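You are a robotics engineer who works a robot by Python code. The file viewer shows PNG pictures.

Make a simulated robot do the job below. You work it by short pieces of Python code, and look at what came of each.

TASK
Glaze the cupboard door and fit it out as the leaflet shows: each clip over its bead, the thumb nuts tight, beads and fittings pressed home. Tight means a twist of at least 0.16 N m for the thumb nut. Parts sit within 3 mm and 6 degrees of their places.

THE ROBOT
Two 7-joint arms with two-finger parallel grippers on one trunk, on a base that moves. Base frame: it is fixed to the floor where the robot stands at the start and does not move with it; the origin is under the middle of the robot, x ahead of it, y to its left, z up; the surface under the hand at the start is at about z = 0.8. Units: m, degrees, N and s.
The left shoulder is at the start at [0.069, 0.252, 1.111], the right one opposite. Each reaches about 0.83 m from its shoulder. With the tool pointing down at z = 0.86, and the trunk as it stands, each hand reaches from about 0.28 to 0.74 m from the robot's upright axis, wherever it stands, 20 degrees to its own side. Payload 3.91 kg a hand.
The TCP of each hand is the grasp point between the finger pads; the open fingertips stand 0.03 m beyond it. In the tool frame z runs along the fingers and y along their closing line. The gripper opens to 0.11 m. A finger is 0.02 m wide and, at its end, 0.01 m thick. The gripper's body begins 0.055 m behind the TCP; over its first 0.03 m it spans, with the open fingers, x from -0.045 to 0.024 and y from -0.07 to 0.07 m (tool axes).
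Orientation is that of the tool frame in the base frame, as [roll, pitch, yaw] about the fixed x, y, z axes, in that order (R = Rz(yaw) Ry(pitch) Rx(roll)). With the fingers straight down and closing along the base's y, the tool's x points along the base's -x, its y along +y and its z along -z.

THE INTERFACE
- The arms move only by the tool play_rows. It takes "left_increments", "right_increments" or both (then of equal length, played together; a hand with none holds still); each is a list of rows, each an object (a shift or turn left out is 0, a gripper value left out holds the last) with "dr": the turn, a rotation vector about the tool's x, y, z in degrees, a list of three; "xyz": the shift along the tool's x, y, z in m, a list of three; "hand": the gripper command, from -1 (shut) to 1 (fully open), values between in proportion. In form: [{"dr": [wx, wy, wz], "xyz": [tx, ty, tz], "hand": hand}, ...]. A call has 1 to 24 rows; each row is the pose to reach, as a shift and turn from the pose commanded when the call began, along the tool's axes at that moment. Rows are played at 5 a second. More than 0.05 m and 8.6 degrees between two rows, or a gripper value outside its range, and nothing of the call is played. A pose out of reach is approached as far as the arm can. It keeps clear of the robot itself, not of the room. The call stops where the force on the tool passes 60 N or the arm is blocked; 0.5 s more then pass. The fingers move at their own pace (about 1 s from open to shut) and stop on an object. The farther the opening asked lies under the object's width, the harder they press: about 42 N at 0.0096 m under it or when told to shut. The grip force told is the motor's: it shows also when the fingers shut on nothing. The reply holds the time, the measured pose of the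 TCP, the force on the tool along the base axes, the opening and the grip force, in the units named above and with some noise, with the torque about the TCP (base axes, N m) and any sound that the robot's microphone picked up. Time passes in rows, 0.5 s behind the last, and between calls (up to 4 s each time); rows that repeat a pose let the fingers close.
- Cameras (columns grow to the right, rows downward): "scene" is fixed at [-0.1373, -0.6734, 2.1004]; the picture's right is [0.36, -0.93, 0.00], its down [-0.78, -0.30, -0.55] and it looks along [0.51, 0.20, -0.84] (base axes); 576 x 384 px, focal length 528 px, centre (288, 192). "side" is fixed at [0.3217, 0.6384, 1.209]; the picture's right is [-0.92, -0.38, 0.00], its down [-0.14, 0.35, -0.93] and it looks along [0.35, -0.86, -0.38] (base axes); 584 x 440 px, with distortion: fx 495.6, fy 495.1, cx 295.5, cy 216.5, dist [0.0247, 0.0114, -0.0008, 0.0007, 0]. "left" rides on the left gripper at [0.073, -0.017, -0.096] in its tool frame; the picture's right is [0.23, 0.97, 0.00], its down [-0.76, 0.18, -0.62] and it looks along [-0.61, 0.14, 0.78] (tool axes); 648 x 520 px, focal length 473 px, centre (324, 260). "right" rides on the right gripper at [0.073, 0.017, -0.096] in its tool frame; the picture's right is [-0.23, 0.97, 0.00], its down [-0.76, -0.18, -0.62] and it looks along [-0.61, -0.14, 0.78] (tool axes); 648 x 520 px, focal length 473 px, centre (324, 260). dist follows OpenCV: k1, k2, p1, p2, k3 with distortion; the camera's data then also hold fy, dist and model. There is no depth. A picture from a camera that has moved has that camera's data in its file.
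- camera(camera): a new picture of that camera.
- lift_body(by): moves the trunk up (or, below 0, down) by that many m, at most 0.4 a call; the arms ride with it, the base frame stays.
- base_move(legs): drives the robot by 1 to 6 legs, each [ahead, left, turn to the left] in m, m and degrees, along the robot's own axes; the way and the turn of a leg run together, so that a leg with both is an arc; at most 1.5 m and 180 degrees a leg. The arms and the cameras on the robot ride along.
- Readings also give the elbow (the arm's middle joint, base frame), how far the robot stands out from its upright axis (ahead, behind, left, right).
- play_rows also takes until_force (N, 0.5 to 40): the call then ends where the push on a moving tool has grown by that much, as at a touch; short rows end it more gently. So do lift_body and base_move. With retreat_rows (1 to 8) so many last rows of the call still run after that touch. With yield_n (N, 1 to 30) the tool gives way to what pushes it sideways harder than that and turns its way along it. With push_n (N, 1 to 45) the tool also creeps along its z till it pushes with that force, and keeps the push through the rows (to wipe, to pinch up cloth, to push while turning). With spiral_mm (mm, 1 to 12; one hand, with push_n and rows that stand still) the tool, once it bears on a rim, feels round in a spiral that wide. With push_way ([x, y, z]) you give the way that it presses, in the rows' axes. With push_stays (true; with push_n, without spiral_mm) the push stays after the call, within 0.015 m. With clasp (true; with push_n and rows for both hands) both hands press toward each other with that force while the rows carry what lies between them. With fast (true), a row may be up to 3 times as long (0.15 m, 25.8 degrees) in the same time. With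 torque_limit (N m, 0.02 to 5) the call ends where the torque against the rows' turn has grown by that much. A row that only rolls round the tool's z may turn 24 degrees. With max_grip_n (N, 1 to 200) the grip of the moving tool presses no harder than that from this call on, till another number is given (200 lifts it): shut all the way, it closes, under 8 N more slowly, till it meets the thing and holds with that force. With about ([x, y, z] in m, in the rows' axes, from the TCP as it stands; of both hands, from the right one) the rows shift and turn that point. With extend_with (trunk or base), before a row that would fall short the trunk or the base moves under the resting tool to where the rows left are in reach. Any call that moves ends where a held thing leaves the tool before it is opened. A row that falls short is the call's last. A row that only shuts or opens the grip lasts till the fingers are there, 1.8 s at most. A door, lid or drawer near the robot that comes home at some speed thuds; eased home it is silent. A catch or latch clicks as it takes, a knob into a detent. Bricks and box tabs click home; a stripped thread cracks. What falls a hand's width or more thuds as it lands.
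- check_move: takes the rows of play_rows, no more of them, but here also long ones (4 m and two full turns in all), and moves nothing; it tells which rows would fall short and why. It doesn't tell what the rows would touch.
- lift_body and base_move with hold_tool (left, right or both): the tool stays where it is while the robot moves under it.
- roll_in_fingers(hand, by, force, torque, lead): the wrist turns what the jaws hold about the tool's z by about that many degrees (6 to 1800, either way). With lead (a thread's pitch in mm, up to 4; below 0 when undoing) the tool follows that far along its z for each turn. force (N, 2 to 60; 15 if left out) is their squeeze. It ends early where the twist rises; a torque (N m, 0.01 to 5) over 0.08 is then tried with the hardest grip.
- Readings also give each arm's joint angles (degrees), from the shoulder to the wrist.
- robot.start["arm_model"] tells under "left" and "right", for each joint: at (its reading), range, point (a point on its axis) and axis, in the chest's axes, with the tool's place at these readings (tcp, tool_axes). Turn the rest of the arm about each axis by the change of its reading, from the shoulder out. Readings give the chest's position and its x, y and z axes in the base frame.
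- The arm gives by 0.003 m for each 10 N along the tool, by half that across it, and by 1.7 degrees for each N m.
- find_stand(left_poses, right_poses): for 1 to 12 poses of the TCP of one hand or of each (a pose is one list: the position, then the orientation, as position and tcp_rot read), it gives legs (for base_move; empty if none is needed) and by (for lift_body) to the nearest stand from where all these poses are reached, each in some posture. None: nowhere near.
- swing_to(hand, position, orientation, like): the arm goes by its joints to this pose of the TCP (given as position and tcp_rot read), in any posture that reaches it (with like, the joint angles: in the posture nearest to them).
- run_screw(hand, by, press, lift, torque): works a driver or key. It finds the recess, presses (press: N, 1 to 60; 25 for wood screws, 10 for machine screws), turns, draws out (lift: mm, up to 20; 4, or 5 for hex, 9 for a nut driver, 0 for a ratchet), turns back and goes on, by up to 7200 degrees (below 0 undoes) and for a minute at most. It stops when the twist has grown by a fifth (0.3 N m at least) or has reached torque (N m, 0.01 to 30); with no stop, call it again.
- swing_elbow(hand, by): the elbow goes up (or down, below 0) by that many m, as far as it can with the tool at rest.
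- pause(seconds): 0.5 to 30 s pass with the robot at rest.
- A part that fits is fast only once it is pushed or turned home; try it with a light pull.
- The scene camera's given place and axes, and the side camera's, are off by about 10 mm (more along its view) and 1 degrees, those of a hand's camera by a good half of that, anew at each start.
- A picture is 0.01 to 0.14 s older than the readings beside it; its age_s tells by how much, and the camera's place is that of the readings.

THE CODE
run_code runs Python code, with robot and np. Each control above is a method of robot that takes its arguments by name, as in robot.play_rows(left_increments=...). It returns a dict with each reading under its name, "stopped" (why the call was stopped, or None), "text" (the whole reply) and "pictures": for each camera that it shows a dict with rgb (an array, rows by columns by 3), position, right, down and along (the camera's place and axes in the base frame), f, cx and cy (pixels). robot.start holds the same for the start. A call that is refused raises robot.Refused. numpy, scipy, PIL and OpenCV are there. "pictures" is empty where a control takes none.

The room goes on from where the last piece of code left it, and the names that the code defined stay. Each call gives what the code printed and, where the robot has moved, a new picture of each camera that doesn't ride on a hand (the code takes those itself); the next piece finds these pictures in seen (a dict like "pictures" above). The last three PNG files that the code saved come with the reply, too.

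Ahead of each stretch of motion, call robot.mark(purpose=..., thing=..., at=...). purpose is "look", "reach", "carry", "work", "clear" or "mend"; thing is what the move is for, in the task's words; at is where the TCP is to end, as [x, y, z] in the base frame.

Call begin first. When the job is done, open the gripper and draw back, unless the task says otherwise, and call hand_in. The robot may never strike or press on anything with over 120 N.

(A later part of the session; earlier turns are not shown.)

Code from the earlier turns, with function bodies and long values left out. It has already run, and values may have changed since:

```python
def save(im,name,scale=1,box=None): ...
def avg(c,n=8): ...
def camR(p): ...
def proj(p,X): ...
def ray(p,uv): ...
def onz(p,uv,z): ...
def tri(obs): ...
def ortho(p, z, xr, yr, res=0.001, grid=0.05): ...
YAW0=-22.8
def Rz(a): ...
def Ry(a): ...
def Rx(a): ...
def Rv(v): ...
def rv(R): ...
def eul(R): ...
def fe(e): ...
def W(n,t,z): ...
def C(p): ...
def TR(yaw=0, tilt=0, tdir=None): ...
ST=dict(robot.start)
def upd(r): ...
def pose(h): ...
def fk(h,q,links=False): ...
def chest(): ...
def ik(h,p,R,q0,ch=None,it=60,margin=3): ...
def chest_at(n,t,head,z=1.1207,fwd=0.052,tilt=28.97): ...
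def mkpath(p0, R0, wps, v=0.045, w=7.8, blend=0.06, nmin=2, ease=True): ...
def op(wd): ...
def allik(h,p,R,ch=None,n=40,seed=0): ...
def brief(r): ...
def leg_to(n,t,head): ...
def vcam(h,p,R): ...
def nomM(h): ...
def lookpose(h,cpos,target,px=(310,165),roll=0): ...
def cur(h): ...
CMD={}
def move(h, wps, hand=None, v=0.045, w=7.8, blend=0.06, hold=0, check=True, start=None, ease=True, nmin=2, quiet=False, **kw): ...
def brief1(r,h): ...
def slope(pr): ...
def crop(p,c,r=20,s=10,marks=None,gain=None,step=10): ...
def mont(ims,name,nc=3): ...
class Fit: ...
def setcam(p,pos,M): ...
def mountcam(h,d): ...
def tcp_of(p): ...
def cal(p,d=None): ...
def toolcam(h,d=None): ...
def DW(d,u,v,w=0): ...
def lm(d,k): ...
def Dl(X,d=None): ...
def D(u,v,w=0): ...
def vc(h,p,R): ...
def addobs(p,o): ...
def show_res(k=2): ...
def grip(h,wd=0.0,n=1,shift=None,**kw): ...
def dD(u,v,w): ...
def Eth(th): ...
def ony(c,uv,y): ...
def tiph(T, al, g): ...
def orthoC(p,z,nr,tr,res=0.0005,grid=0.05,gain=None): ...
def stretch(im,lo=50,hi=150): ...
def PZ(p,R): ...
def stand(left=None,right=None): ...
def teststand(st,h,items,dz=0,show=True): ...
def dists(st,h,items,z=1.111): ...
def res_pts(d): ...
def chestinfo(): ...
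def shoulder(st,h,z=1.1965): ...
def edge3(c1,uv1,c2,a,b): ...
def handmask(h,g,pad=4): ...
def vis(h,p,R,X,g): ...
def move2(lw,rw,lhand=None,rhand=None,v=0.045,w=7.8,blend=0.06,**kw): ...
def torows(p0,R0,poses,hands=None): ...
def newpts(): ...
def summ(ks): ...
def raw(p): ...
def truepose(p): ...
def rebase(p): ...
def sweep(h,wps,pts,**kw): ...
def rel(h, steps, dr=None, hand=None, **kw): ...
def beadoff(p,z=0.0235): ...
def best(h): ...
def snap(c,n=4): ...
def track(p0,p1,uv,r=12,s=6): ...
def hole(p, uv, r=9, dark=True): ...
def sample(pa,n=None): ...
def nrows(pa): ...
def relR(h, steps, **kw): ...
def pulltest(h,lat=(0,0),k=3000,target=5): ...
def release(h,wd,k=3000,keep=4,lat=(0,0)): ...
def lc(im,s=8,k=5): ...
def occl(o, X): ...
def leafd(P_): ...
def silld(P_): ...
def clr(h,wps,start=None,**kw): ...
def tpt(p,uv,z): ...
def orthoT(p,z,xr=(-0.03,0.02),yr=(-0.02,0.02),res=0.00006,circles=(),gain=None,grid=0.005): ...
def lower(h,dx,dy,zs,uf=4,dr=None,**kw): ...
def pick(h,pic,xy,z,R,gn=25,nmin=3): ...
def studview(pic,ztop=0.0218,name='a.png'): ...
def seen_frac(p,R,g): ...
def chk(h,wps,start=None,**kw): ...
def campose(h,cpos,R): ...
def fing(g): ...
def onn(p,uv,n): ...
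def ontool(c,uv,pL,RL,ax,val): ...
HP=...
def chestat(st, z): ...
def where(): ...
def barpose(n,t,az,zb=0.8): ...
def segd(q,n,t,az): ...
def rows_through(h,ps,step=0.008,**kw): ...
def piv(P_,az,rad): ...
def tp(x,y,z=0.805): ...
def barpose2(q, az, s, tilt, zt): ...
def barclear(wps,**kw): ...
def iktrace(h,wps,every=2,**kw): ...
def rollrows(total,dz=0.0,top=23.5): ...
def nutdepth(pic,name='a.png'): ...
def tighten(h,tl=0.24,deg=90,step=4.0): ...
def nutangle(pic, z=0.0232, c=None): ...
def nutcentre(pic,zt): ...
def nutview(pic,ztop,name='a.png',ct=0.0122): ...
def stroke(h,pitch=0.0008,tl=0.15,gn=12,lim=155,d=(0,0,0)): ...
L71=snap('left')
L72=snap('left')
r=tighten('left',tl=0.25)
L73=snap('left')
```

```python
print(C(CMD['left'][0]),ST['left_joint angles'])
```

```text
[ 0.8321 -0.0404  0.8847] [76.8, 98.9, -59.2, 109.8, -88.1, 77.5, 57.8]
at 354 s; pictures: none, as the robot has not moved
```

```python
print(HP['left'].min(0),HP['left'].max(0),HP['left'].shape)
NC=W(1.0536,-0.0867,0.80)
def nutgrasp(yaw,tilt,dx=0.003,hz=0.0057):
    R=TR(yaw,tilt,yaw);fw=Rz(YAW0+yaw)@np.array([1.,0,0])
    tip=NC+fw*dx+np.array([0,0,max(hz*0,0.0095*np.sin(np.radians(tilt))+0.0015)])
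    return tip-R[:,2]*0.03,R
for yaw in (260,270,280,290):
    for tilt in (15,20,24,28,32):
        p,R=nutgrasp(yaw,tilt);P_=(p+HP['left']@R.T)@Rz(YAW0)
        q,e1,e2,ps=ik('left',p,R,np.array([90,98,-70,100,-88,80,160.]))
        print(yaw,tilt,'leaf',round(float(leafd(P_).min()),3),'sill',round(float(silld(P_).min()),3),q.round(0),round(e1,3),C(ps[3]).round(2))
```

```text
[-0.045 -0.056 -0.24 ] [ 0.106  0.056 -0.055] (78, 3)
260 15 leaf 0.019 sill 0.012 [102.  55. -64.  15. -88.  82.  91.] 0.006 [0.75 0.01 1.06]
260 20 leaf 0.027 sill 0.002 [ 99.  58. -58.  17. -87.  82.  90.] 0.009 [0.75 0.02 1.06]
260 24 leaf 0.033 sill 0.0 [ 95.  59. -53.  20. -86.  83.  90.] 0.012 [0.75 0.04 1.05]
260 28 leaf 0.04 sill 0.0 [ 94.  60. -52.  20. -81.  83.  88.] 0.015 [0.75 0.04 1.05]
260 32 leaf 0.046 sill 0.0 [ 92.  61. -51.  20. -76.  82.  87.] 0.018 [0.75 0.05 1.05]
270 15 leaf 0.011 sill 0.013 [101.  56. -67.  16. -86.  80. 102.] 0.0 [0.75 0.01 1.06]
270 20 leaf 0.018 sill 0.012 [100.  59. -68.  18. -79.  78. 100.] 0.0 [0.75 0.03 1.06]
270 24 leaf 0.024 sill 0.012 [ 99.  60. -68.  18. -73.  77.  98.] 0.0 [0.75 0.03 1.05]
270 28 leaf 0.03 sill 0.012 [ 98.  60. -69.  17. -67.  77.  94.] 0.0 [0.75 0.04 1.05]
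270 32 leaf 0.037 sill 0.012 [ 98.  58. -70.  11. -61.  78.  89.] 0.0 [0.75 0.03 1.05]
280 15 leaf 0.008 sill 0.022 [ 97.  63. -67.  31. -85.  76. 119.] 0.0 [0.75 0.05 1.06]
280 20 leaf 0.012 sill 0.023 [ 95.  66. -68.  34. -78.  72. 118.] 0.0 [0.75 0.07 1.06]
280 24 leaf 0.016 sill 0.025 [ 93.  68. -69.  36. -72.  69. 116.] 0.0 [0.75 0.08 1.06]
280 28 leaf 0.021 sill 0.026 [ 92.  70. -70.  38. -65.  66. 114.] 0.0 [0.74 0.09 1.06]
280 32 leaf 0.027 sill 0.027 [ 91.  71. -71.  39. -58.  64. 110.] 0.0 [0.74 0.1  1.06]
290 15 leaf 0.0 sill 0.033 [ 95.  66. -67.  38. -86.  72. 134.] 0.0 [0.75 0.07 1.06]
290 20 leaf 0.008 sill 0.036 [ 93.  70. -68.  43. -79.  67. 133.] 0.0 [0.74 0.09 1.06]
290 24 leaf 0.013 sill 0.038 [ 91.  72. -70.  46. -74.  63. 132.] 0.0 [0.74 0.11 1.06]
290 28 leaf 0.014 sill 0.033 [ 90.  74. -71.  48. -68.  59. 129.] 0.0 [0.74 0.12 1.06]
290 32 leaf 0.018 sill 0.029 [ 89.  76. -73.  50. -61.  54. 126.] 0.0 [0.74 0.13 1.07]
at 354 s; pictures: none, as the robot has not moved
```

```python
pG,RG=nutgrasp(280,28);p0,R0=CMD['left']
pre=pG-RG[:,2]*0.030
wps=[(p0+np.array([0,0,0.03]),R0),(W(0.95,-0.035,0.93),TR(245,20,280)),(pG-RG[:,2]*0.065+W(-0.015,0,0),RG),(pre,RG)]
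print(C(pG),C(pre));clr('left',wps);chk('left',wps);iktrace('left',wps,every=3)
```

```text
[ 1.0517 -0.0758  0.8324] [ 1.0492 -0.0619  0.8589]
min leaflet (np.float64(4.0), 0.035) min sill/wall (np.float64(4.0), 0.026) rows 18
left 18 rows: every row is in reach
1.0 [ 78.  99. -57. 109. -86.  81.  58.] 0.0 0.0 elbow [0.69 0.23 1.14]
1.32 [ 80.  99. -57. 100. -80.  79.  71.] 0.0 0.0 elbow [0.69 0.23 1.14]
1.61 [ 80.  98. -57.  92. -76.  75.  85.] 0.0 0.0 elbow [0.69 0.22 1.14]
1.91 [ 80.  96. -57.  85. -73.  71. 100.] 0.0 0.0 elbow [0.69 0.22 1.13]
2.45 [ 81.  90. -56.  72. -71.  69. 113.] 0.0 0.0 elbow [0.71 0.19 1.11]
3.5 [ 84.  77. -55.  49. -72.  70. 120.] 0.0 0.0 elbow [0.73 0.14 1.07]
at 354 s; pictures: scene, side
```

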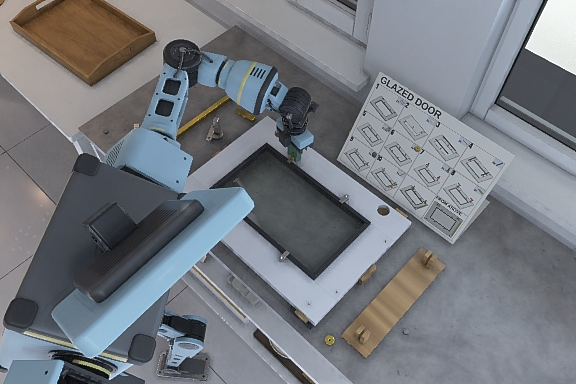

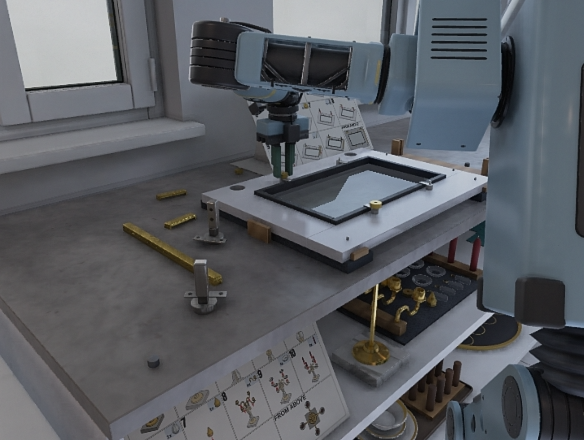

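```python
robot.mark(purpose='clear',thing='thumb nut',at=[float(x) for x in wps[0][0]])
grip('left',0.036,n=1)
robot.mark(purpose='reach',thing='thumb nut',at=[float(x) for x in pG])
r=move('left',wps,hold=1)
L74=snap('left');save(L74['rgb'],'a.png')
print(C(L74['tcp'][0]),C(CMD['left'][0]))
save(orthoC(L74,0.811,(1.02,1.09),(-0.125,-0.05),res=0.0001,grid=0.01),'b.png')
```

```text
t 354.2 stopped: None | left C [ 0.8324 -0.0405  0.8852] rot [179.9, -0.1, -32.4] F(C) [-0.1  0.5 -0.1] T(C) [ 0.01 -0.01  0.05] open 0.0364 0.1 q [76.8, 98.9, -59.2, 109.8, -88.1, 77.5, 57.8] chest [0.149, -0.174, 1.1209]
  > left joints allow a turn about the tool's z of: [230.0, -110.0]
t 358.3 stopped: None | left C [ 1.0485 -0.0616  0.8573] rot [-179.9, 27.9, 77.2] F(C) [ 0.5 -0.7 -0.4] T(C) [0.01 0.   0.02] open 0.0364 0.1 q [85.5, 72.7, -55.1, 42.5, -73.5, 70.9, 116.9] chest [0.1489, -0.1739, 1.1214]
  > left joints allow a turn about the tool's z of: [290.0, -50.0]
[ 1.0483 -0.0609  0.8576] [ 1.0492 -0.0619  0.8589]
at 358 s; pictures: scene, side, a.png, b.png
```

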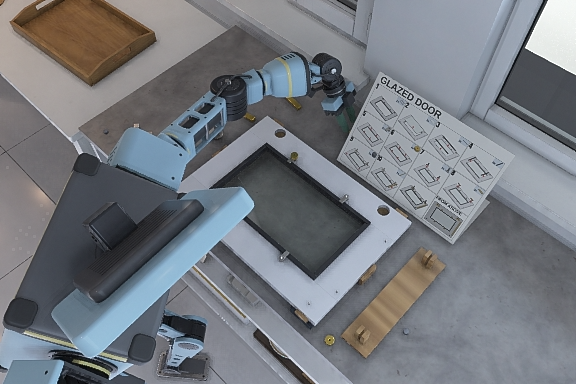

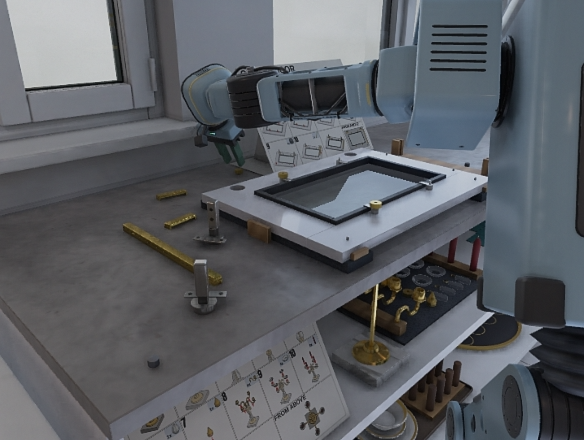

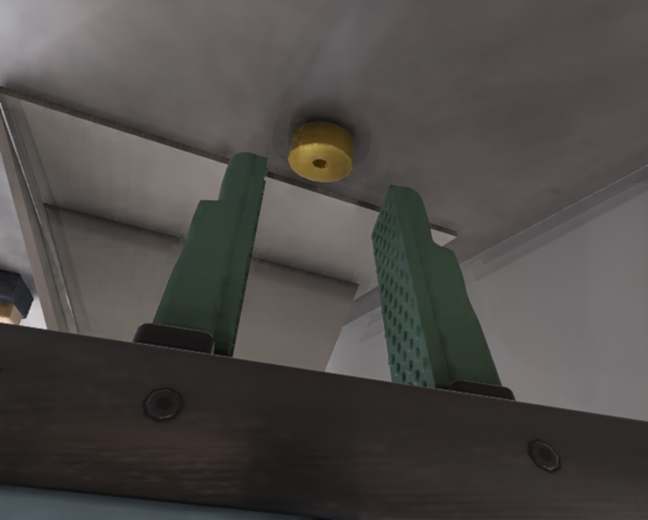

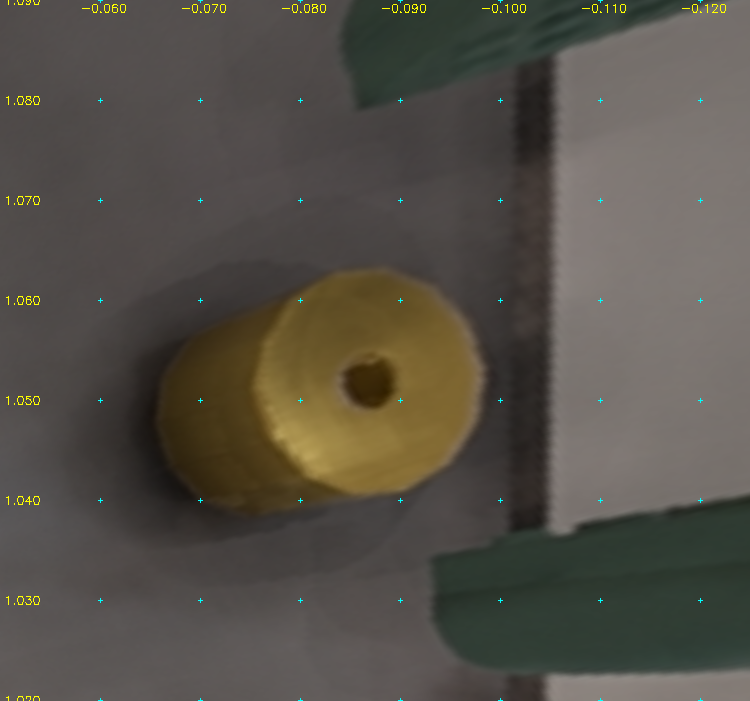

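```python
NC=W(1.0520,-0.0869,0.80);pG,RG=nutgrasp(280,28);pG=pG+np.array([0,0,0.0004])
r=move('left',[(pG,RG)],nmin=4,hold=1)
print(C(pG),C(best('left')[0]))
L75=snap('left');save(orthoC(L75,0.810,(1.02,1.09),(-0.125,-0.05),res=0.0001,grid=0.01),'b.png')
```

```text
t 359.5 stopped: None | left C [ 1.0486 -0.0761  0.8334] rot [-179.9, 27.9, 77.2] F(C) [-0.2  0.1  0.5] T(C) [-0.01  0.03  0.06] open 0.0364 0.0 q [84.7, 69.0, -55.3, 38.8, -73.7, 68.9, 115.2] chest [0.1489, -0.1738, 1.1214]
  > left joints allow a turn about the tool's z of: [280.0, -50.0]
[ 1.0501 -0.076   0.8328] [ 1.0493 -0.0761  0.8319]
at 360 s; pictures: scene, side, b.png
```

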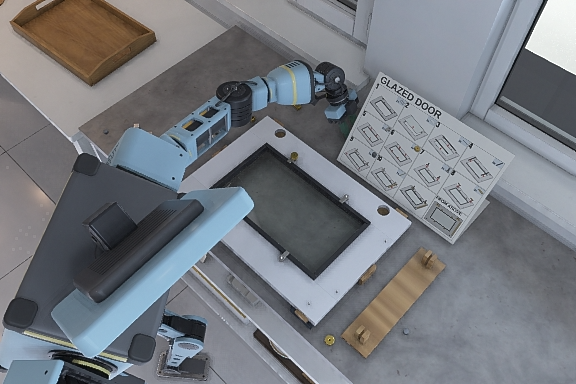

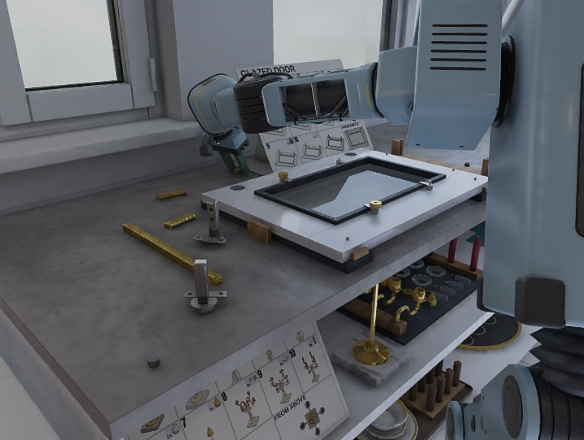

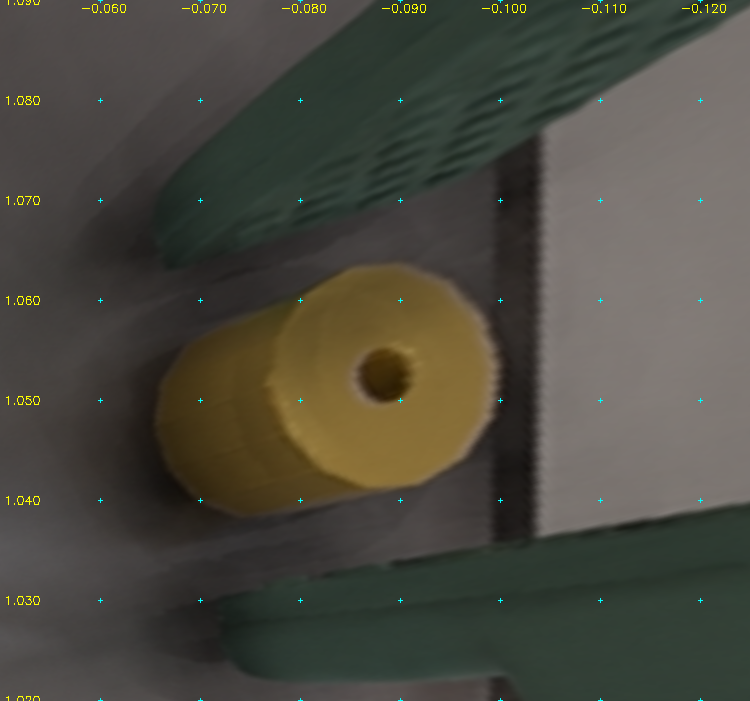

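```python
r=grip('left',0.0,n=1,max_grip_n=25)
L76=snap('left');save(orthoC(L76,0.810,(1.02,1.09),(-0.125,-0.05),res=0.0001,grid=0.01),'b.png')
print(C(L76['tcp'][0]));save(crop(L76['rgb'],230,140,430,300,5) if False else L76['rgb'],'a.png')
```

```text
t 360.7 stopped: None | left C [ 1.0505 -0.0755  0.8328] rot [-179.9, 27.9, 77.2] F(C) [ 1.  -0.3 -0.2] T(C) [0.02 0.03 0.01] open 0.0205 22.0 q [84.7, 69.1, -55.3, 38.9, -73.8, 68.9, 115.3] chest [0.1489, -0.1739, 1.1214]
  > left joints allow a turn about the tool's z of: [280.0, -50.0]
[ 1.0505 -0.0752  0.8321]
at 361 s; pictures: scene, side, b.png, a.png
```

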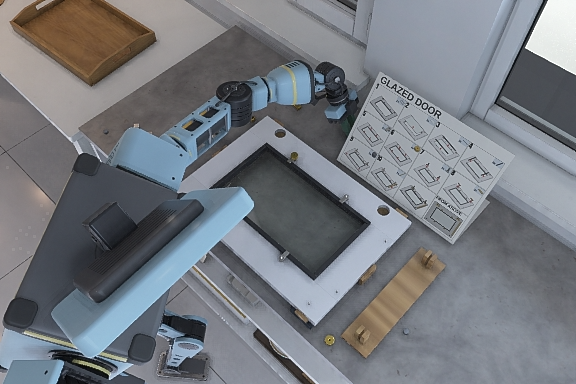

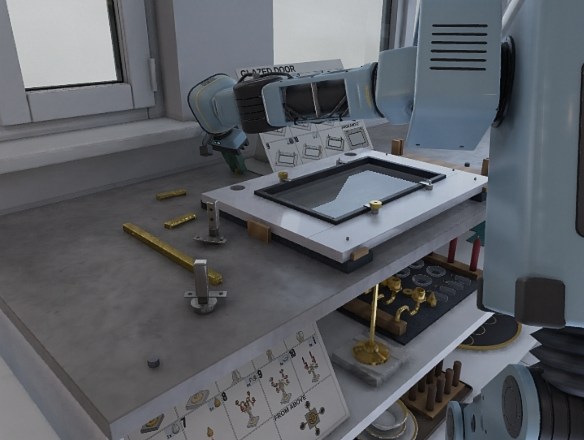

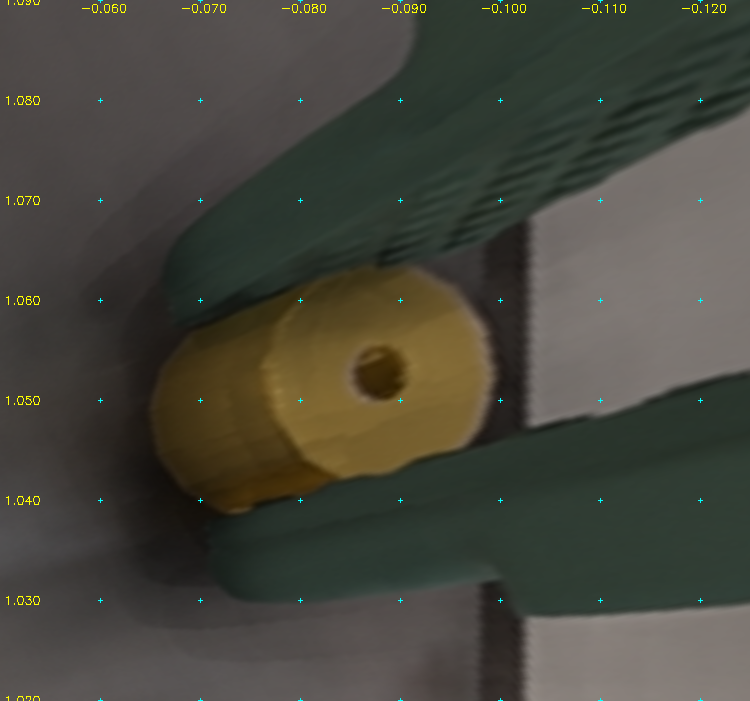

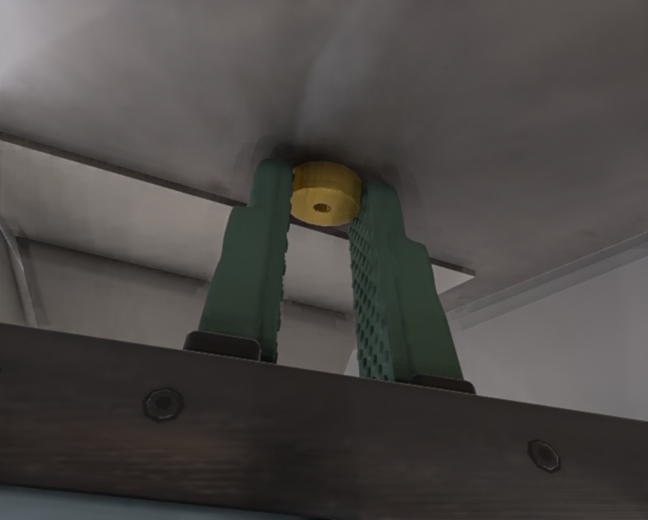

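```python
uv,_=hole(L76,(322,208),8);X=onz(L76,uv,0.810);p0,R0=L76['tcp'];NT=R0.T@(X-p0);print(uv,C(X),NT)
for z in(0.808,0.809,0.811,0.812): print(z,R0.T@(onz(L76,uv,z)-p0))
dn=R0.T@np.array([0,0,-1.]);NB=NT+0.010*dn;print('NB',NB,dn)
FR=D(0.1312,-0.1003,0.022);print(C(FR))
for yaw in (250,258,265,280):
    for tilt in(0,28):
        R=TR(yaw,tilt,yaw);p=FR-R@NB if tilt else FR+np.array([0,0,0.026])
        q,e1,e2,ps=ik('left',p,R,np.array([80,95,-57,90,-88,80,150.]));print(yaw,tilt,q.round(0),round(e1,3),C(ps[3]).round(2))
```

```text
[321.616  208.0192] [ 1.0525 -0.088   0.81  ] [-0.0011 -0.0002  0.0256]
0.808 [-0.0032  0.0002  0.0289]
0.809 [-0.0021  0.      0.0272]
0.811 [-0.0001 -0.0005  0.0239]
0.812 [ 0.001  -0.0007  0.0222]
NB [ 0.0036 -0.0002  0.0344] [0.4685 0.0019 0.8834]
[ 0.8325 -0.2406  0.8596]
250 0 [  88.   61.  -52.   91. -105.  100.  149.] 0.0 [0.74 0.05 1.03]
250 28 [ 83.  76. -56.  94. -79.  69. 136.] 0.0 [0.73 0.13 1.07]
258 0 [  88.   61.  -52.   91. -105.  100.  157.] 0.0 [0.74 0.05 1.03]
258 28 [ 82.  78. -56.  98. -82.  65. 147.] 0.0 [0.73 0.14 1.07]
265 0 [  88.   61.  -52.   91. -105.  100.  164.] 0.0 [0.74 0.05 1.03]
265 28 [ 82.  79. -57. 101. -86.  62. 157.] 0.0 [0.73 0.15 1.07]
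280 0 [  72.   50.  -24.   90. -120.  112.  169.] 0.007 [0.72 0.03 0.97]
280 28 [ 157.   77. -144.  103.  -78.   45.  169.] 0.006 [0.73 0.14 1.15]
at 361 s; pictures: none, as the robot has not moved
```

```python
R1=TR(258,28,258);p0,R0=CMD['left']
tgt=D(0.1312,-0.1003,0.022+0.0015+0.010)-R1@NB
wps=[(p0+W(-0.008,0.012,0.05),R0),(W(0.93,-0.07,0.935),TR(270,28,270)),(tgt+np.array([0,0,0.025]),R1),(tgt,R1)]
clr('left',wps);chk('left',wps);print(C(tgt))
robot.mark(purpose='carry',thing='thumb nut',at=[float(x) for x in tgt-np.array([0,0,0.014])])
r=move('left',wps,hold=1)
L77=snap('left');save(crop(L77,(322,175),r=75,s=6,gain='auto'),'a.png');print(Dl(L77['tcp'][0]),Dl(CMD['left'][0]),hole(L77,(322,208),8))
```

```text
min leaflet (np.float64(0.47), 0.027) min sill/wall (np.float64(0.47), 0.029) rows 11
left 11 rows: every row is in reach
[ 0.8354 -0.228   0.9031]
t 363.3 stopped: None | left C [ 0.8355 -0.2284  0.9019] rot [-179.8, 28.1, 55.3] F(C) [-0.8  0.   0.2] T(C) [-0.02 -0.01  0.02] open 0.0205 21.5 q [83.2, 78.3, -54.8, 98.0, -82.0, 66.8, 147.4] chest [0.1495, -0.1729, 1.1177]
  > left joints allow a turn about the tool's z of: [320.0, -20.0]
[ 0.1332 -0.0882  0.0641] [ 0.1341 -0.0876  0.0656] (array([322.202, 208.2  ]), np.float64(5.631307344752207))
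at 363 s; pictures: scene, side, a.png
```

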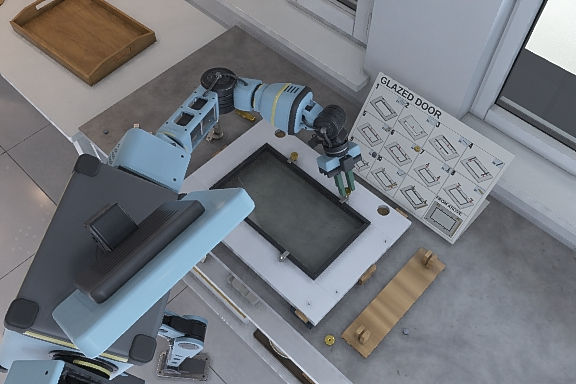

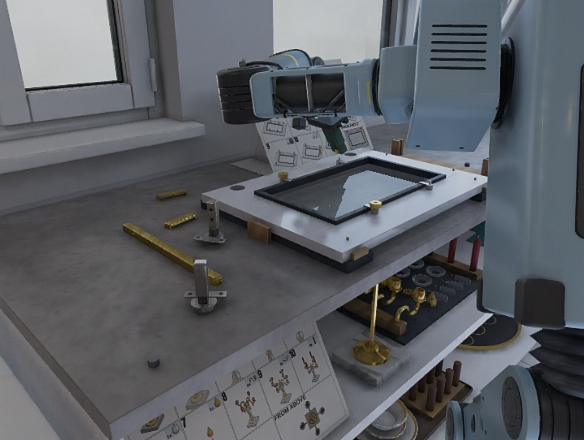

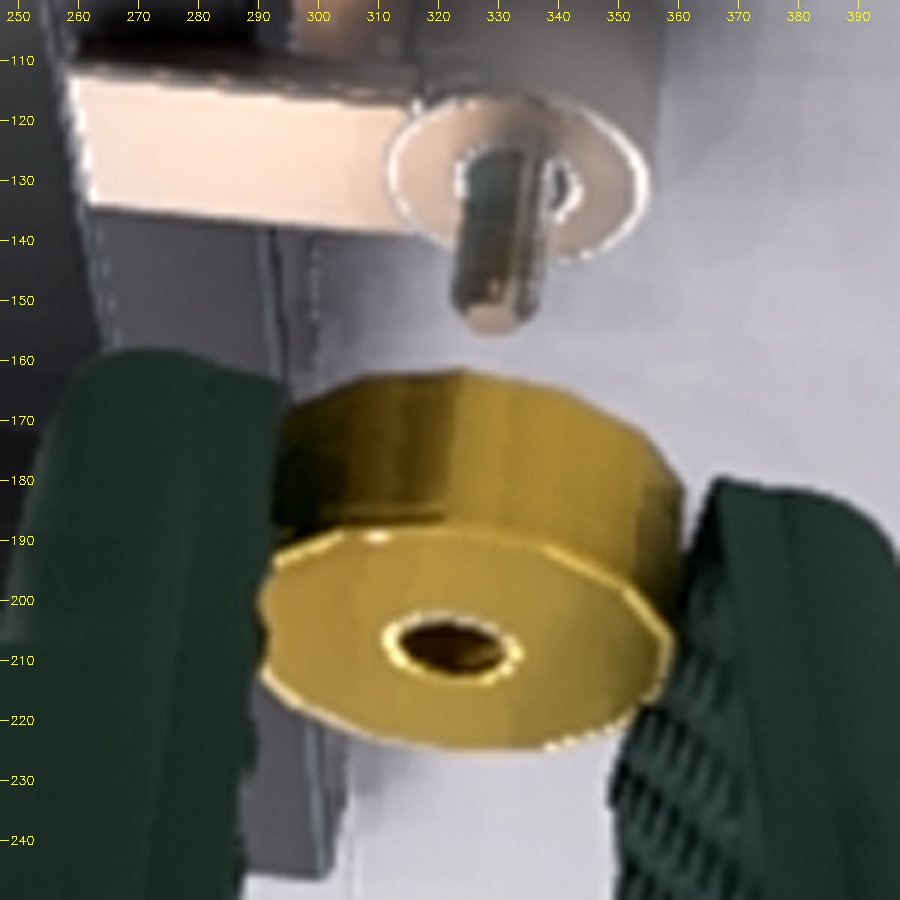

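```python
p0,R0=L77['tcp']
for w_ in (0.021,0.022,0.023,0.024):
    z=D(0,0,w_)[2];print(w_,'tip',Dl(onz(L77,(329.2,153.0),z)).round(4),'ring',Dl(onz(L77,(333.5,130.0),z-0.010)).round(4),'ring dia',np.linalg.norm(onz(L77,(312.0,127.5),z-0.010)-onz(L77,(355.2,132.5),z-0.010)).round(4))
print('nut bottom',Dl(p0+R0@NB).round(4),'top',Dl(p0+R0@NT).round(4))
# nut outline check
def nutpts(NT,dn,r=0.0116):
    ex=np.cross([0,1,0],dn);ex/=np.linalg.norm(ex);ey=np.cross(dn,ex);a=np.radians(np.arange(0,360,15))
    return np.array([NT+dn*h_+r*(np.cos(x)*ex+np.sin(x)*ey) for h_ in(0,0.01) for x in a])
save(crop(L77,(322,175),r=75,s=6,gain='auto',marks=proj(toolcam('left'),nutpts(NT,dn))),'a.png')
```

```text
0.021 tip [ 0.1292 -0.1027  0.021 ] ring [ 0.1296 -0.1035  0.011 ] ring dia 0.0145
0.022 tip [ 0.1293 -0.1014  0.022 ] ring [ 0.1297 -0.1023  0.012 ] ring dia 0.0143
0.023 tip [ 0.1294 -0.1001  0.023 ] ring [ 0.1298 -0.1011  0.013 ] ring dia 0.0142
0.024 tip [ 0.1295 -0.0987  0.024 ] ring [ 0.1299 -0.0999  0.014 ] ring dia 0.014
nut bottom [ 0.1303 -0.1008  0.0321] top [ 0.1303 -0.1008  0.0421]
at 363 s; pictures: a.png
```

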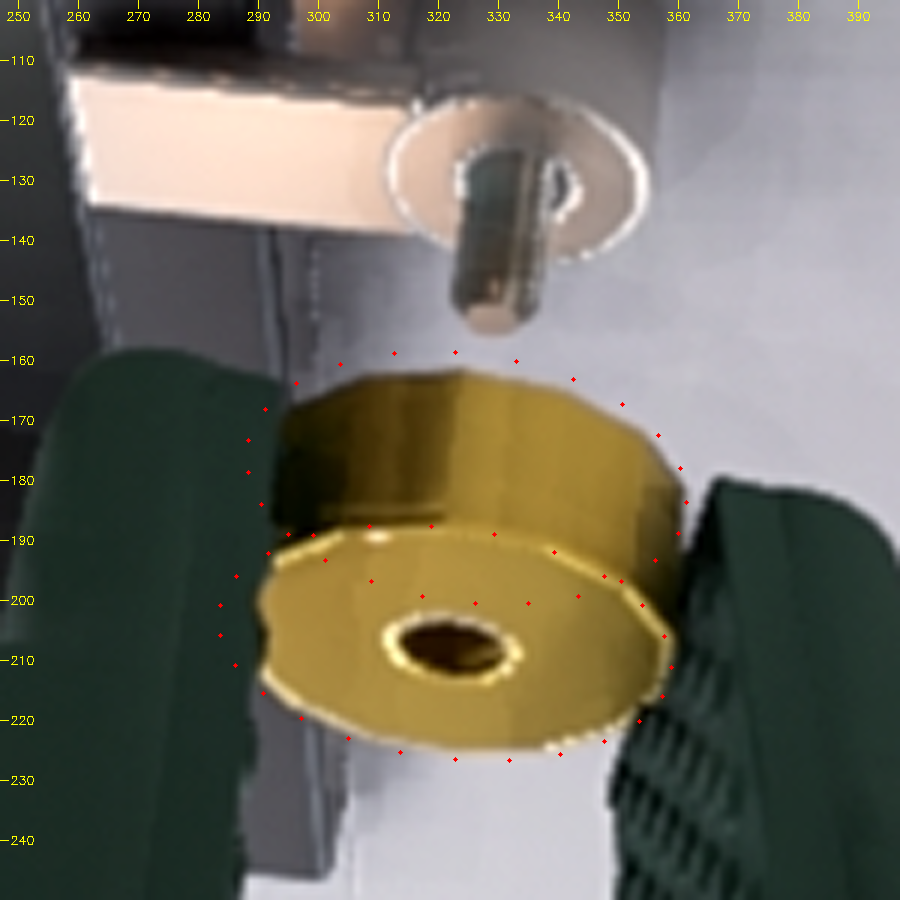

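```python
st=[(-0.0010,-0.0003,-0.003),(-0.0010,-0.0003,-0.006),(-0.0010,-0.0003,-0.009),(-0.0010,-0.0003,-0.012),(-0.0010,-0.0003,-0.0145),(-0.0010,-0.0003,-0.0165)]
r=rel('left',st,until_force=2.5)
L78=snap('left');CMD['left']=CMD.get('left') or best('left');p0,R0=L78['tcp']
print('nut bottom',Dl(p0+R0@NB).round(4),hole(L78,(322,208),8))
save(crop(L78,(322,175),r=75,s=6,gain='auto'),'a.png')
```

```text
t 364.7 stopped: None | left C [ 0.8353 -0.2277  0.8864] rot [-179.8, 28.1, 55.3] F(C) [ 0.6  0.5 -0.4] T(C) [ 0.04 -0.01 -0.03] open 0.0205 22.0 q [81.6, 78.0, -55.4, 97.7, -82.6, 64.7, 146.9] chest [0.1495, -0.1728, 1.1177]
  > left joints allow a turn about the tool's z of: [320.0, -20.0]
   door-local [ 0.134  -0.0874  0.0488]
nut bottom [ 0.1313 -0.1004  0.0168] (array([322.1291, 208.1839]), np.float64(5.627773420748846))
at 365 s; pictures: scene, side, a.png
```

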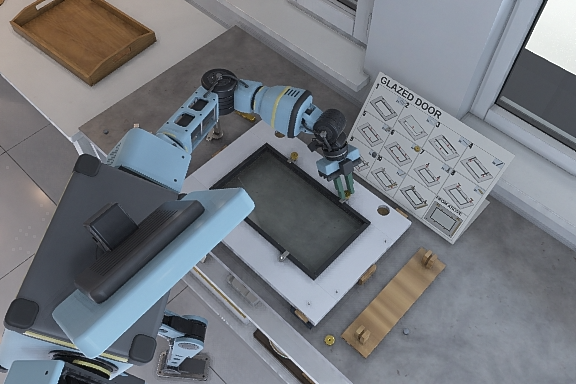

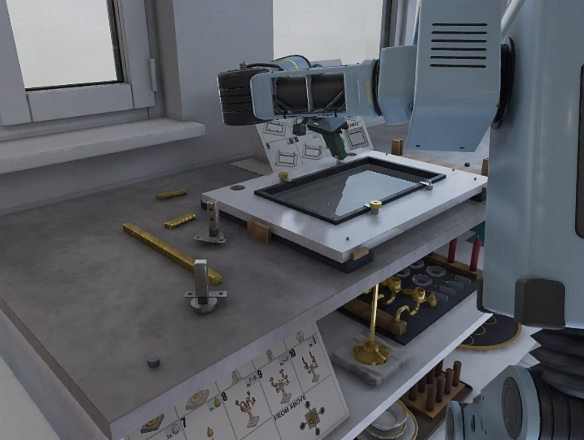

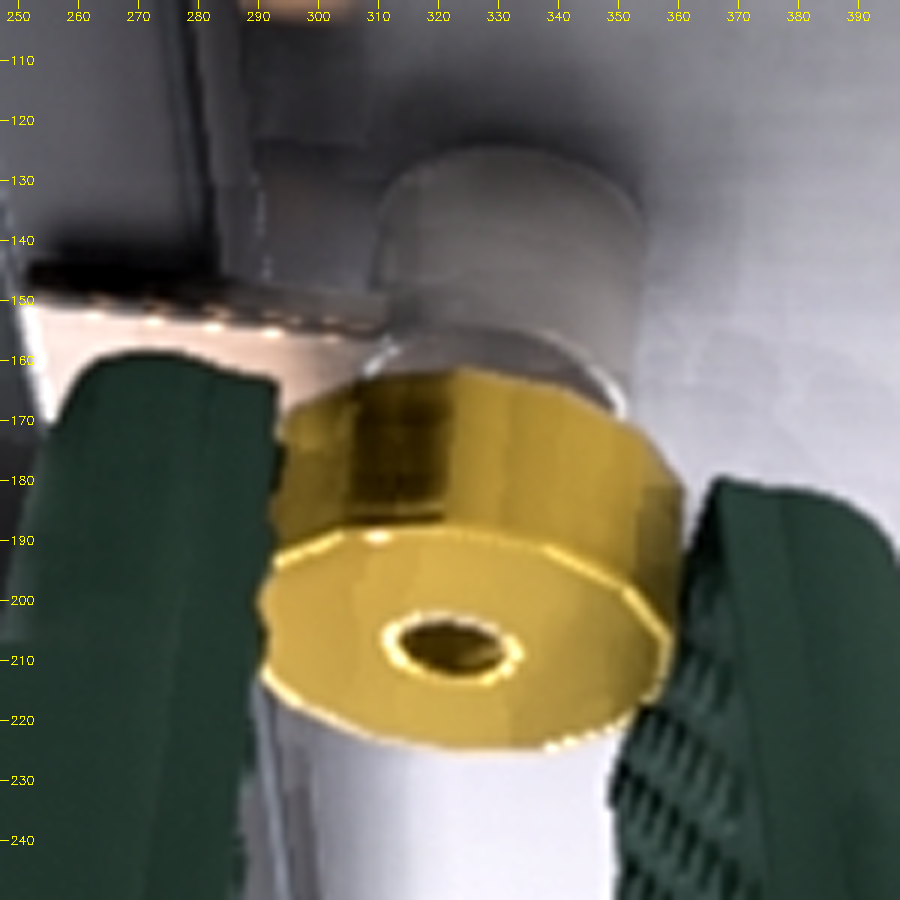

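```python
p0,R0=CMD['left'];ntop=p0+R0@NT;print(Dl(ntop).round(4))
robot.mark(purpose='work',thing='thumb nut',at=[float(x) for x in D(0.131,-0.1005,0.046)])
grip('left',0.031,n=1)
R2=TR(256);tg=D(0.1307,-0.1004,0.0490)
r=move('left',[(tg,R2)],hold=1,nmin=5)
L79=snap('left');nutview(L79,0.0224)
```

```text
[ 0.1302 -0.1006  0.027 ]
t 365.5 stopped: None | left C [ 0.8348 -0.2283  0.8863] rot [-179.9, 28.1, 55.3] F(C) [0.4 0.1 0.2] T(C) [-0.03  0.01 -0.01] open 0.0307 0.0 q [81.5, 78.2, -55.5, 97.9, -82.6, 64.5, 146.9] chest [0.1493, -0.1726, 1.1177]
  > left joints allow a turn about the tool's z of: [320.0, -20.0]
t 367.1 stopped: None | left C [ 0.8323 -0.2412  0.885 ] rot [-179.8, -0.1, 53.1] F(C) [ 0.4 -0.3 -0.8] T(C) [ 0.01  0.04 -0.04] open 0.0307 0.1 q [94.1, 62.7, -61.2, 91.0, -101.1, 96.4, 155.7] chest [0.1494, -0.1728, 1.1177]
  > left joints allow a turn about the tool's z of: [320.0, -10.0]
tcp [ 0.1312 -0.1007  0.0472] cmd [ 0.1307 -0.1004  0.049 ] nut (array([-0.0003,  0.0004,  0.0224]), np.float64(8.28585925394985))
at 367 s; pictures: scene, side, a.png
```

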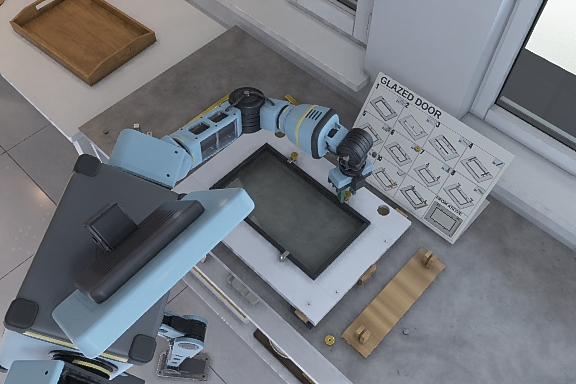

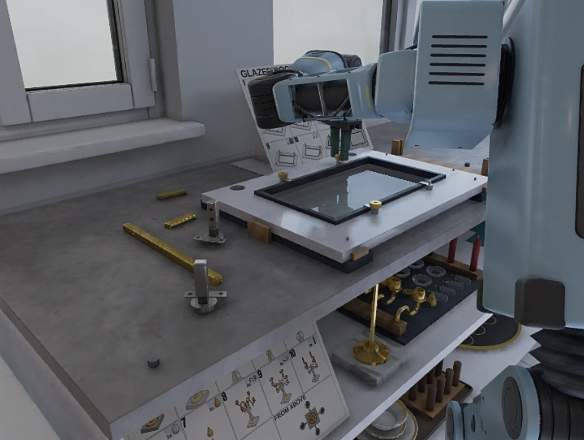

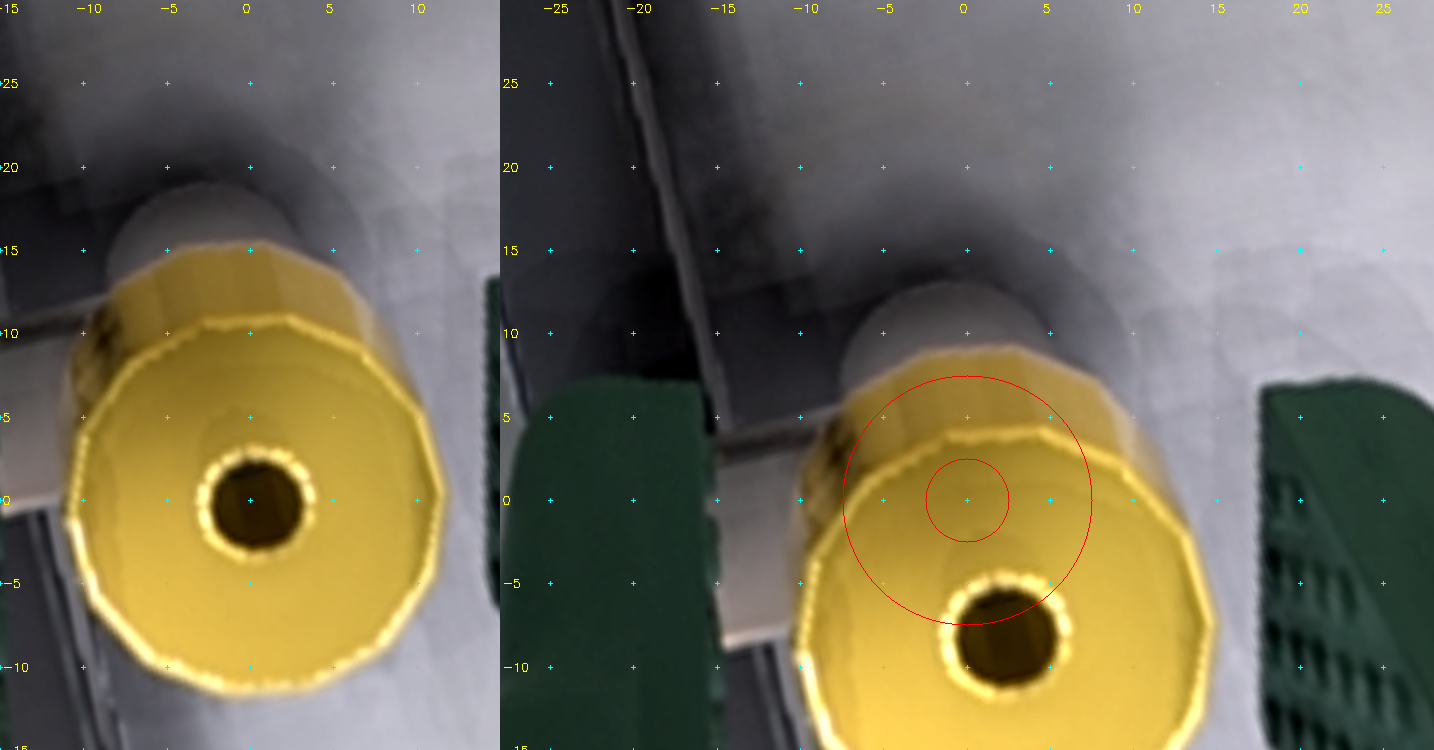

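```python
r=grip('left',0.0,n=1,max_grip_n=15)
j0=ST['left_joint angles'][6]
r=robot.play_rows(left_increments=rollrows(308,0),push_n=3.5,torque_limit=0.15);brief1(r,'left');CMD.pop('left',None)
print('turned',j0-r['left_joint angles'][6],Dl(r['left_position']).round(4))
if not r['stopped']:
    r=robot.play_rows(left_increments=[{'xyz':[0,0,-0.001]},{'xyz':[0,0,-0.0015],'hand':op(0.031)}]);brief1(r,'left')
L80=snap('left');CMD['left']=best('left');nutview(L80,0.0226)
```

```text
t 368.5 stopped: None | left C [ 0.8324 -0.2413  0.885 ] rot [-179.8, -0.1, 53.1] F(C) [-0.3 -0.2  0. ] T(C) [ 0.01 -0.02  0.  ] open 0.0206 12.8 q [94.1, 62.7, -61.2, 90.9, -101.1, 96.5, 155.7] chest [0.1494, -0.1727, 1.1177]
  > left joints allow a turn about the tool's z of: [320.0, -10.0]
t 372.8 stopped: None | left C [ 0.8319 -0.2412  0.885 ] rot [179.8, 0.2, 105.0] F(C) [ 0.3 -0.5  2.9] T(C) [ 0.06 -0.03  0.04] open 0.0206 12.3 q [97.3, 63.6, -66.1, 91.2, -99.6, 94.3, -152.0] chest [0.1494, -0.1727, 1.1177]
  > left joints allow a turn about the tool's z of: [20.0, -320.0]
turned 307.7 [ 0.1306 -0.1008  0.0474]
t 373.4 stopped: None | left C [ 0.8313 -0.241   0.8848] rot [179.8, 0.2, 105.1] F(C) [0.9 1.  0. ] T(C) [-0.02 -0.01  0.  ] open 0.0307 0.1 q [97.3, 63.6, -66.1, 91.3, -99.6, 94.4, -151.9] chest [0.1494, -0.1727, 1.1177]
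  > left joints allow a turn about the tool's z of: [20.0, -320.0]
tcp [ 0.1303 -0.1004  0.0462] cmd [ 0.1303 -0.1004  0.0462] nut (array([-0.0017,  0.0006,  0.0226]), np.float64(8.240113931043663))
at 373 s; pictures: scene, side, a.png
```

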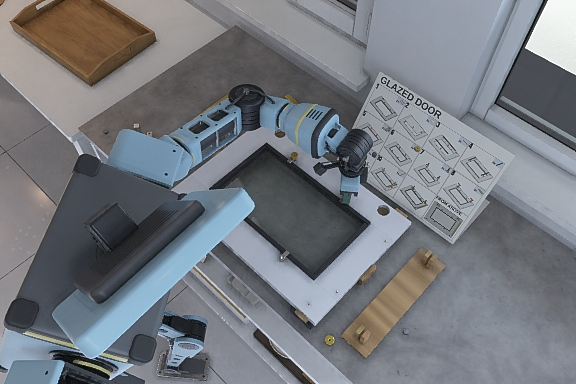

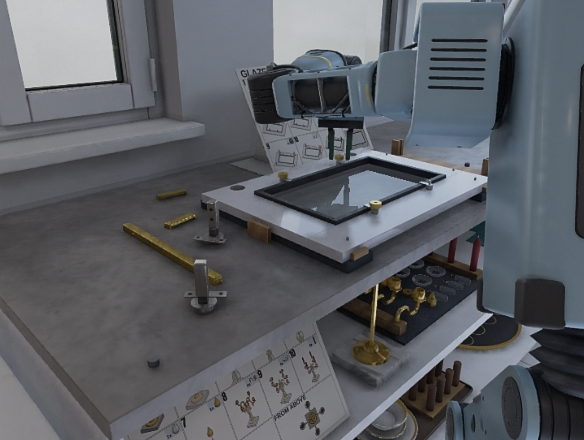

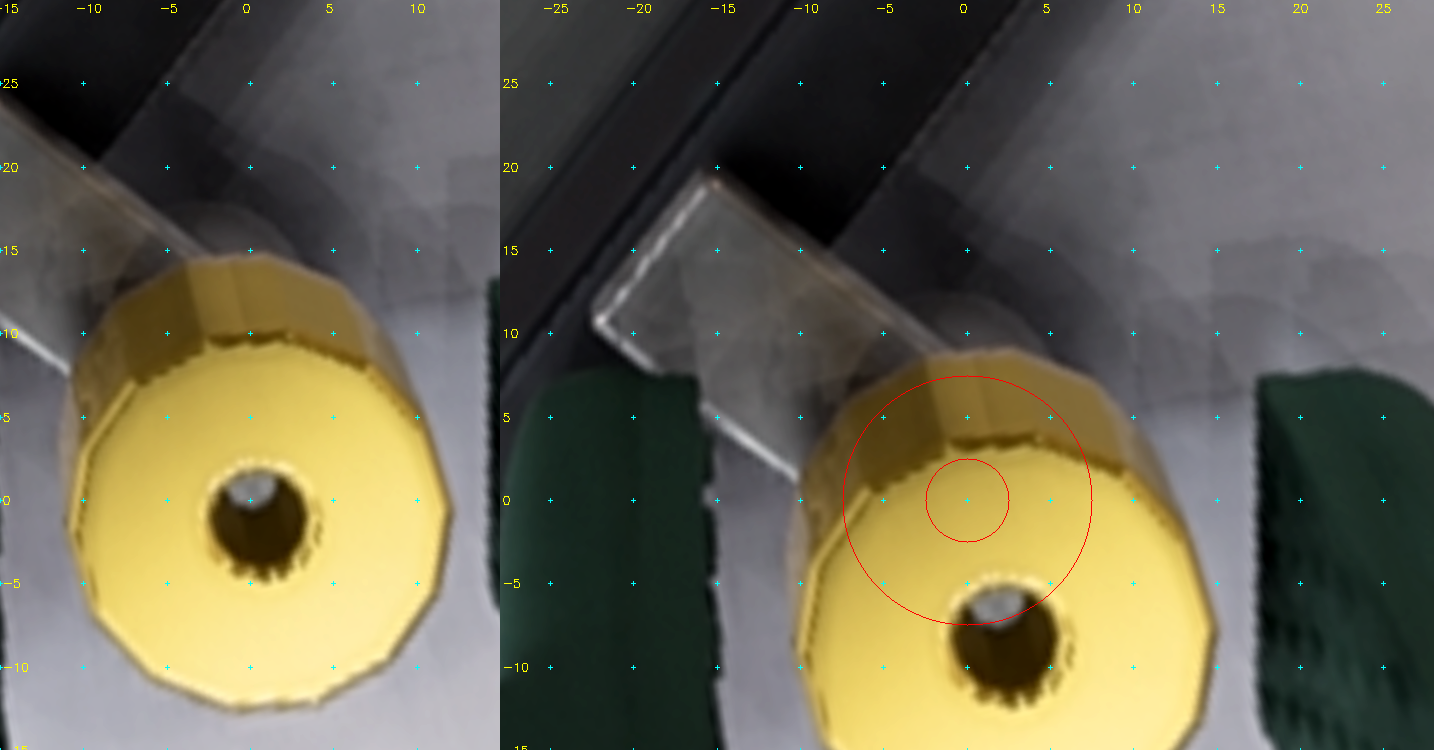

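```python
d=(0,0.0002,-0.0020)
for k in range(5):
    r=stroke('left',d=d)
    if r['stopped']: break
    p=snap('left');c,_=nutcentre(p,0.0226);print('   nut',c)
    d=(0,float(np.clip(c[1]*0.5,-0.0008,0.0008)),0)
    if np.hypot(c[0],c[1])>0.0025: break
L81=snap('left');nutview(L81,0.0226)
```

```text
t 381.6 turn 308 stop None w [ 0.1295 -0.1019  0.0487] g 0.0221 0.0307 F [0.2, 0.5, -0.4] T [0.05, 0.02, 0.0] elbow z 1.059 []
   nut [0.0003 0.0014 0.0226]
t 389.8 turn 308 stop None w [ 0.1302 -0.0988  0.0468] g 0.0222 0.031 F [0.0, -0.5, 0.1] T [-0.02, 0.0, 0.0] elbow z 1.0554 []
   nut [-0.0006 -0.0004  0.0226]
t 397.8 turn 308 stop None w [ 0.1314 -0.1004  0.0472] g 0.0223 0.0313 F [-0.1, -0.5, -0.2] T [0.02, 0.0, 0.0] elbow z 1.0556 []
   nut [ 0.0005 -0.0005  0.0226]
t 405.1 turn 241 stop stopped in row 13 (left hand): the torque grew by the amount asked; the commanded pose is now the measured one w [ 0.1313 -0.0991  0.0461] g 0.0224 0.0215 F [-1.2, 2.2, -0.2] T [0.04, 0.0, -0.02] elbow z 1.053 []
tcp [ 0.1308 -0.0992  0.0454] cmd [ 0.1308 -0.0992  0.0454] nut (array([-0.0001, -0.0001,  0.0226]), np.float64(6.737874109610772))
at 405 s; pictures: scene, side, a.png
```

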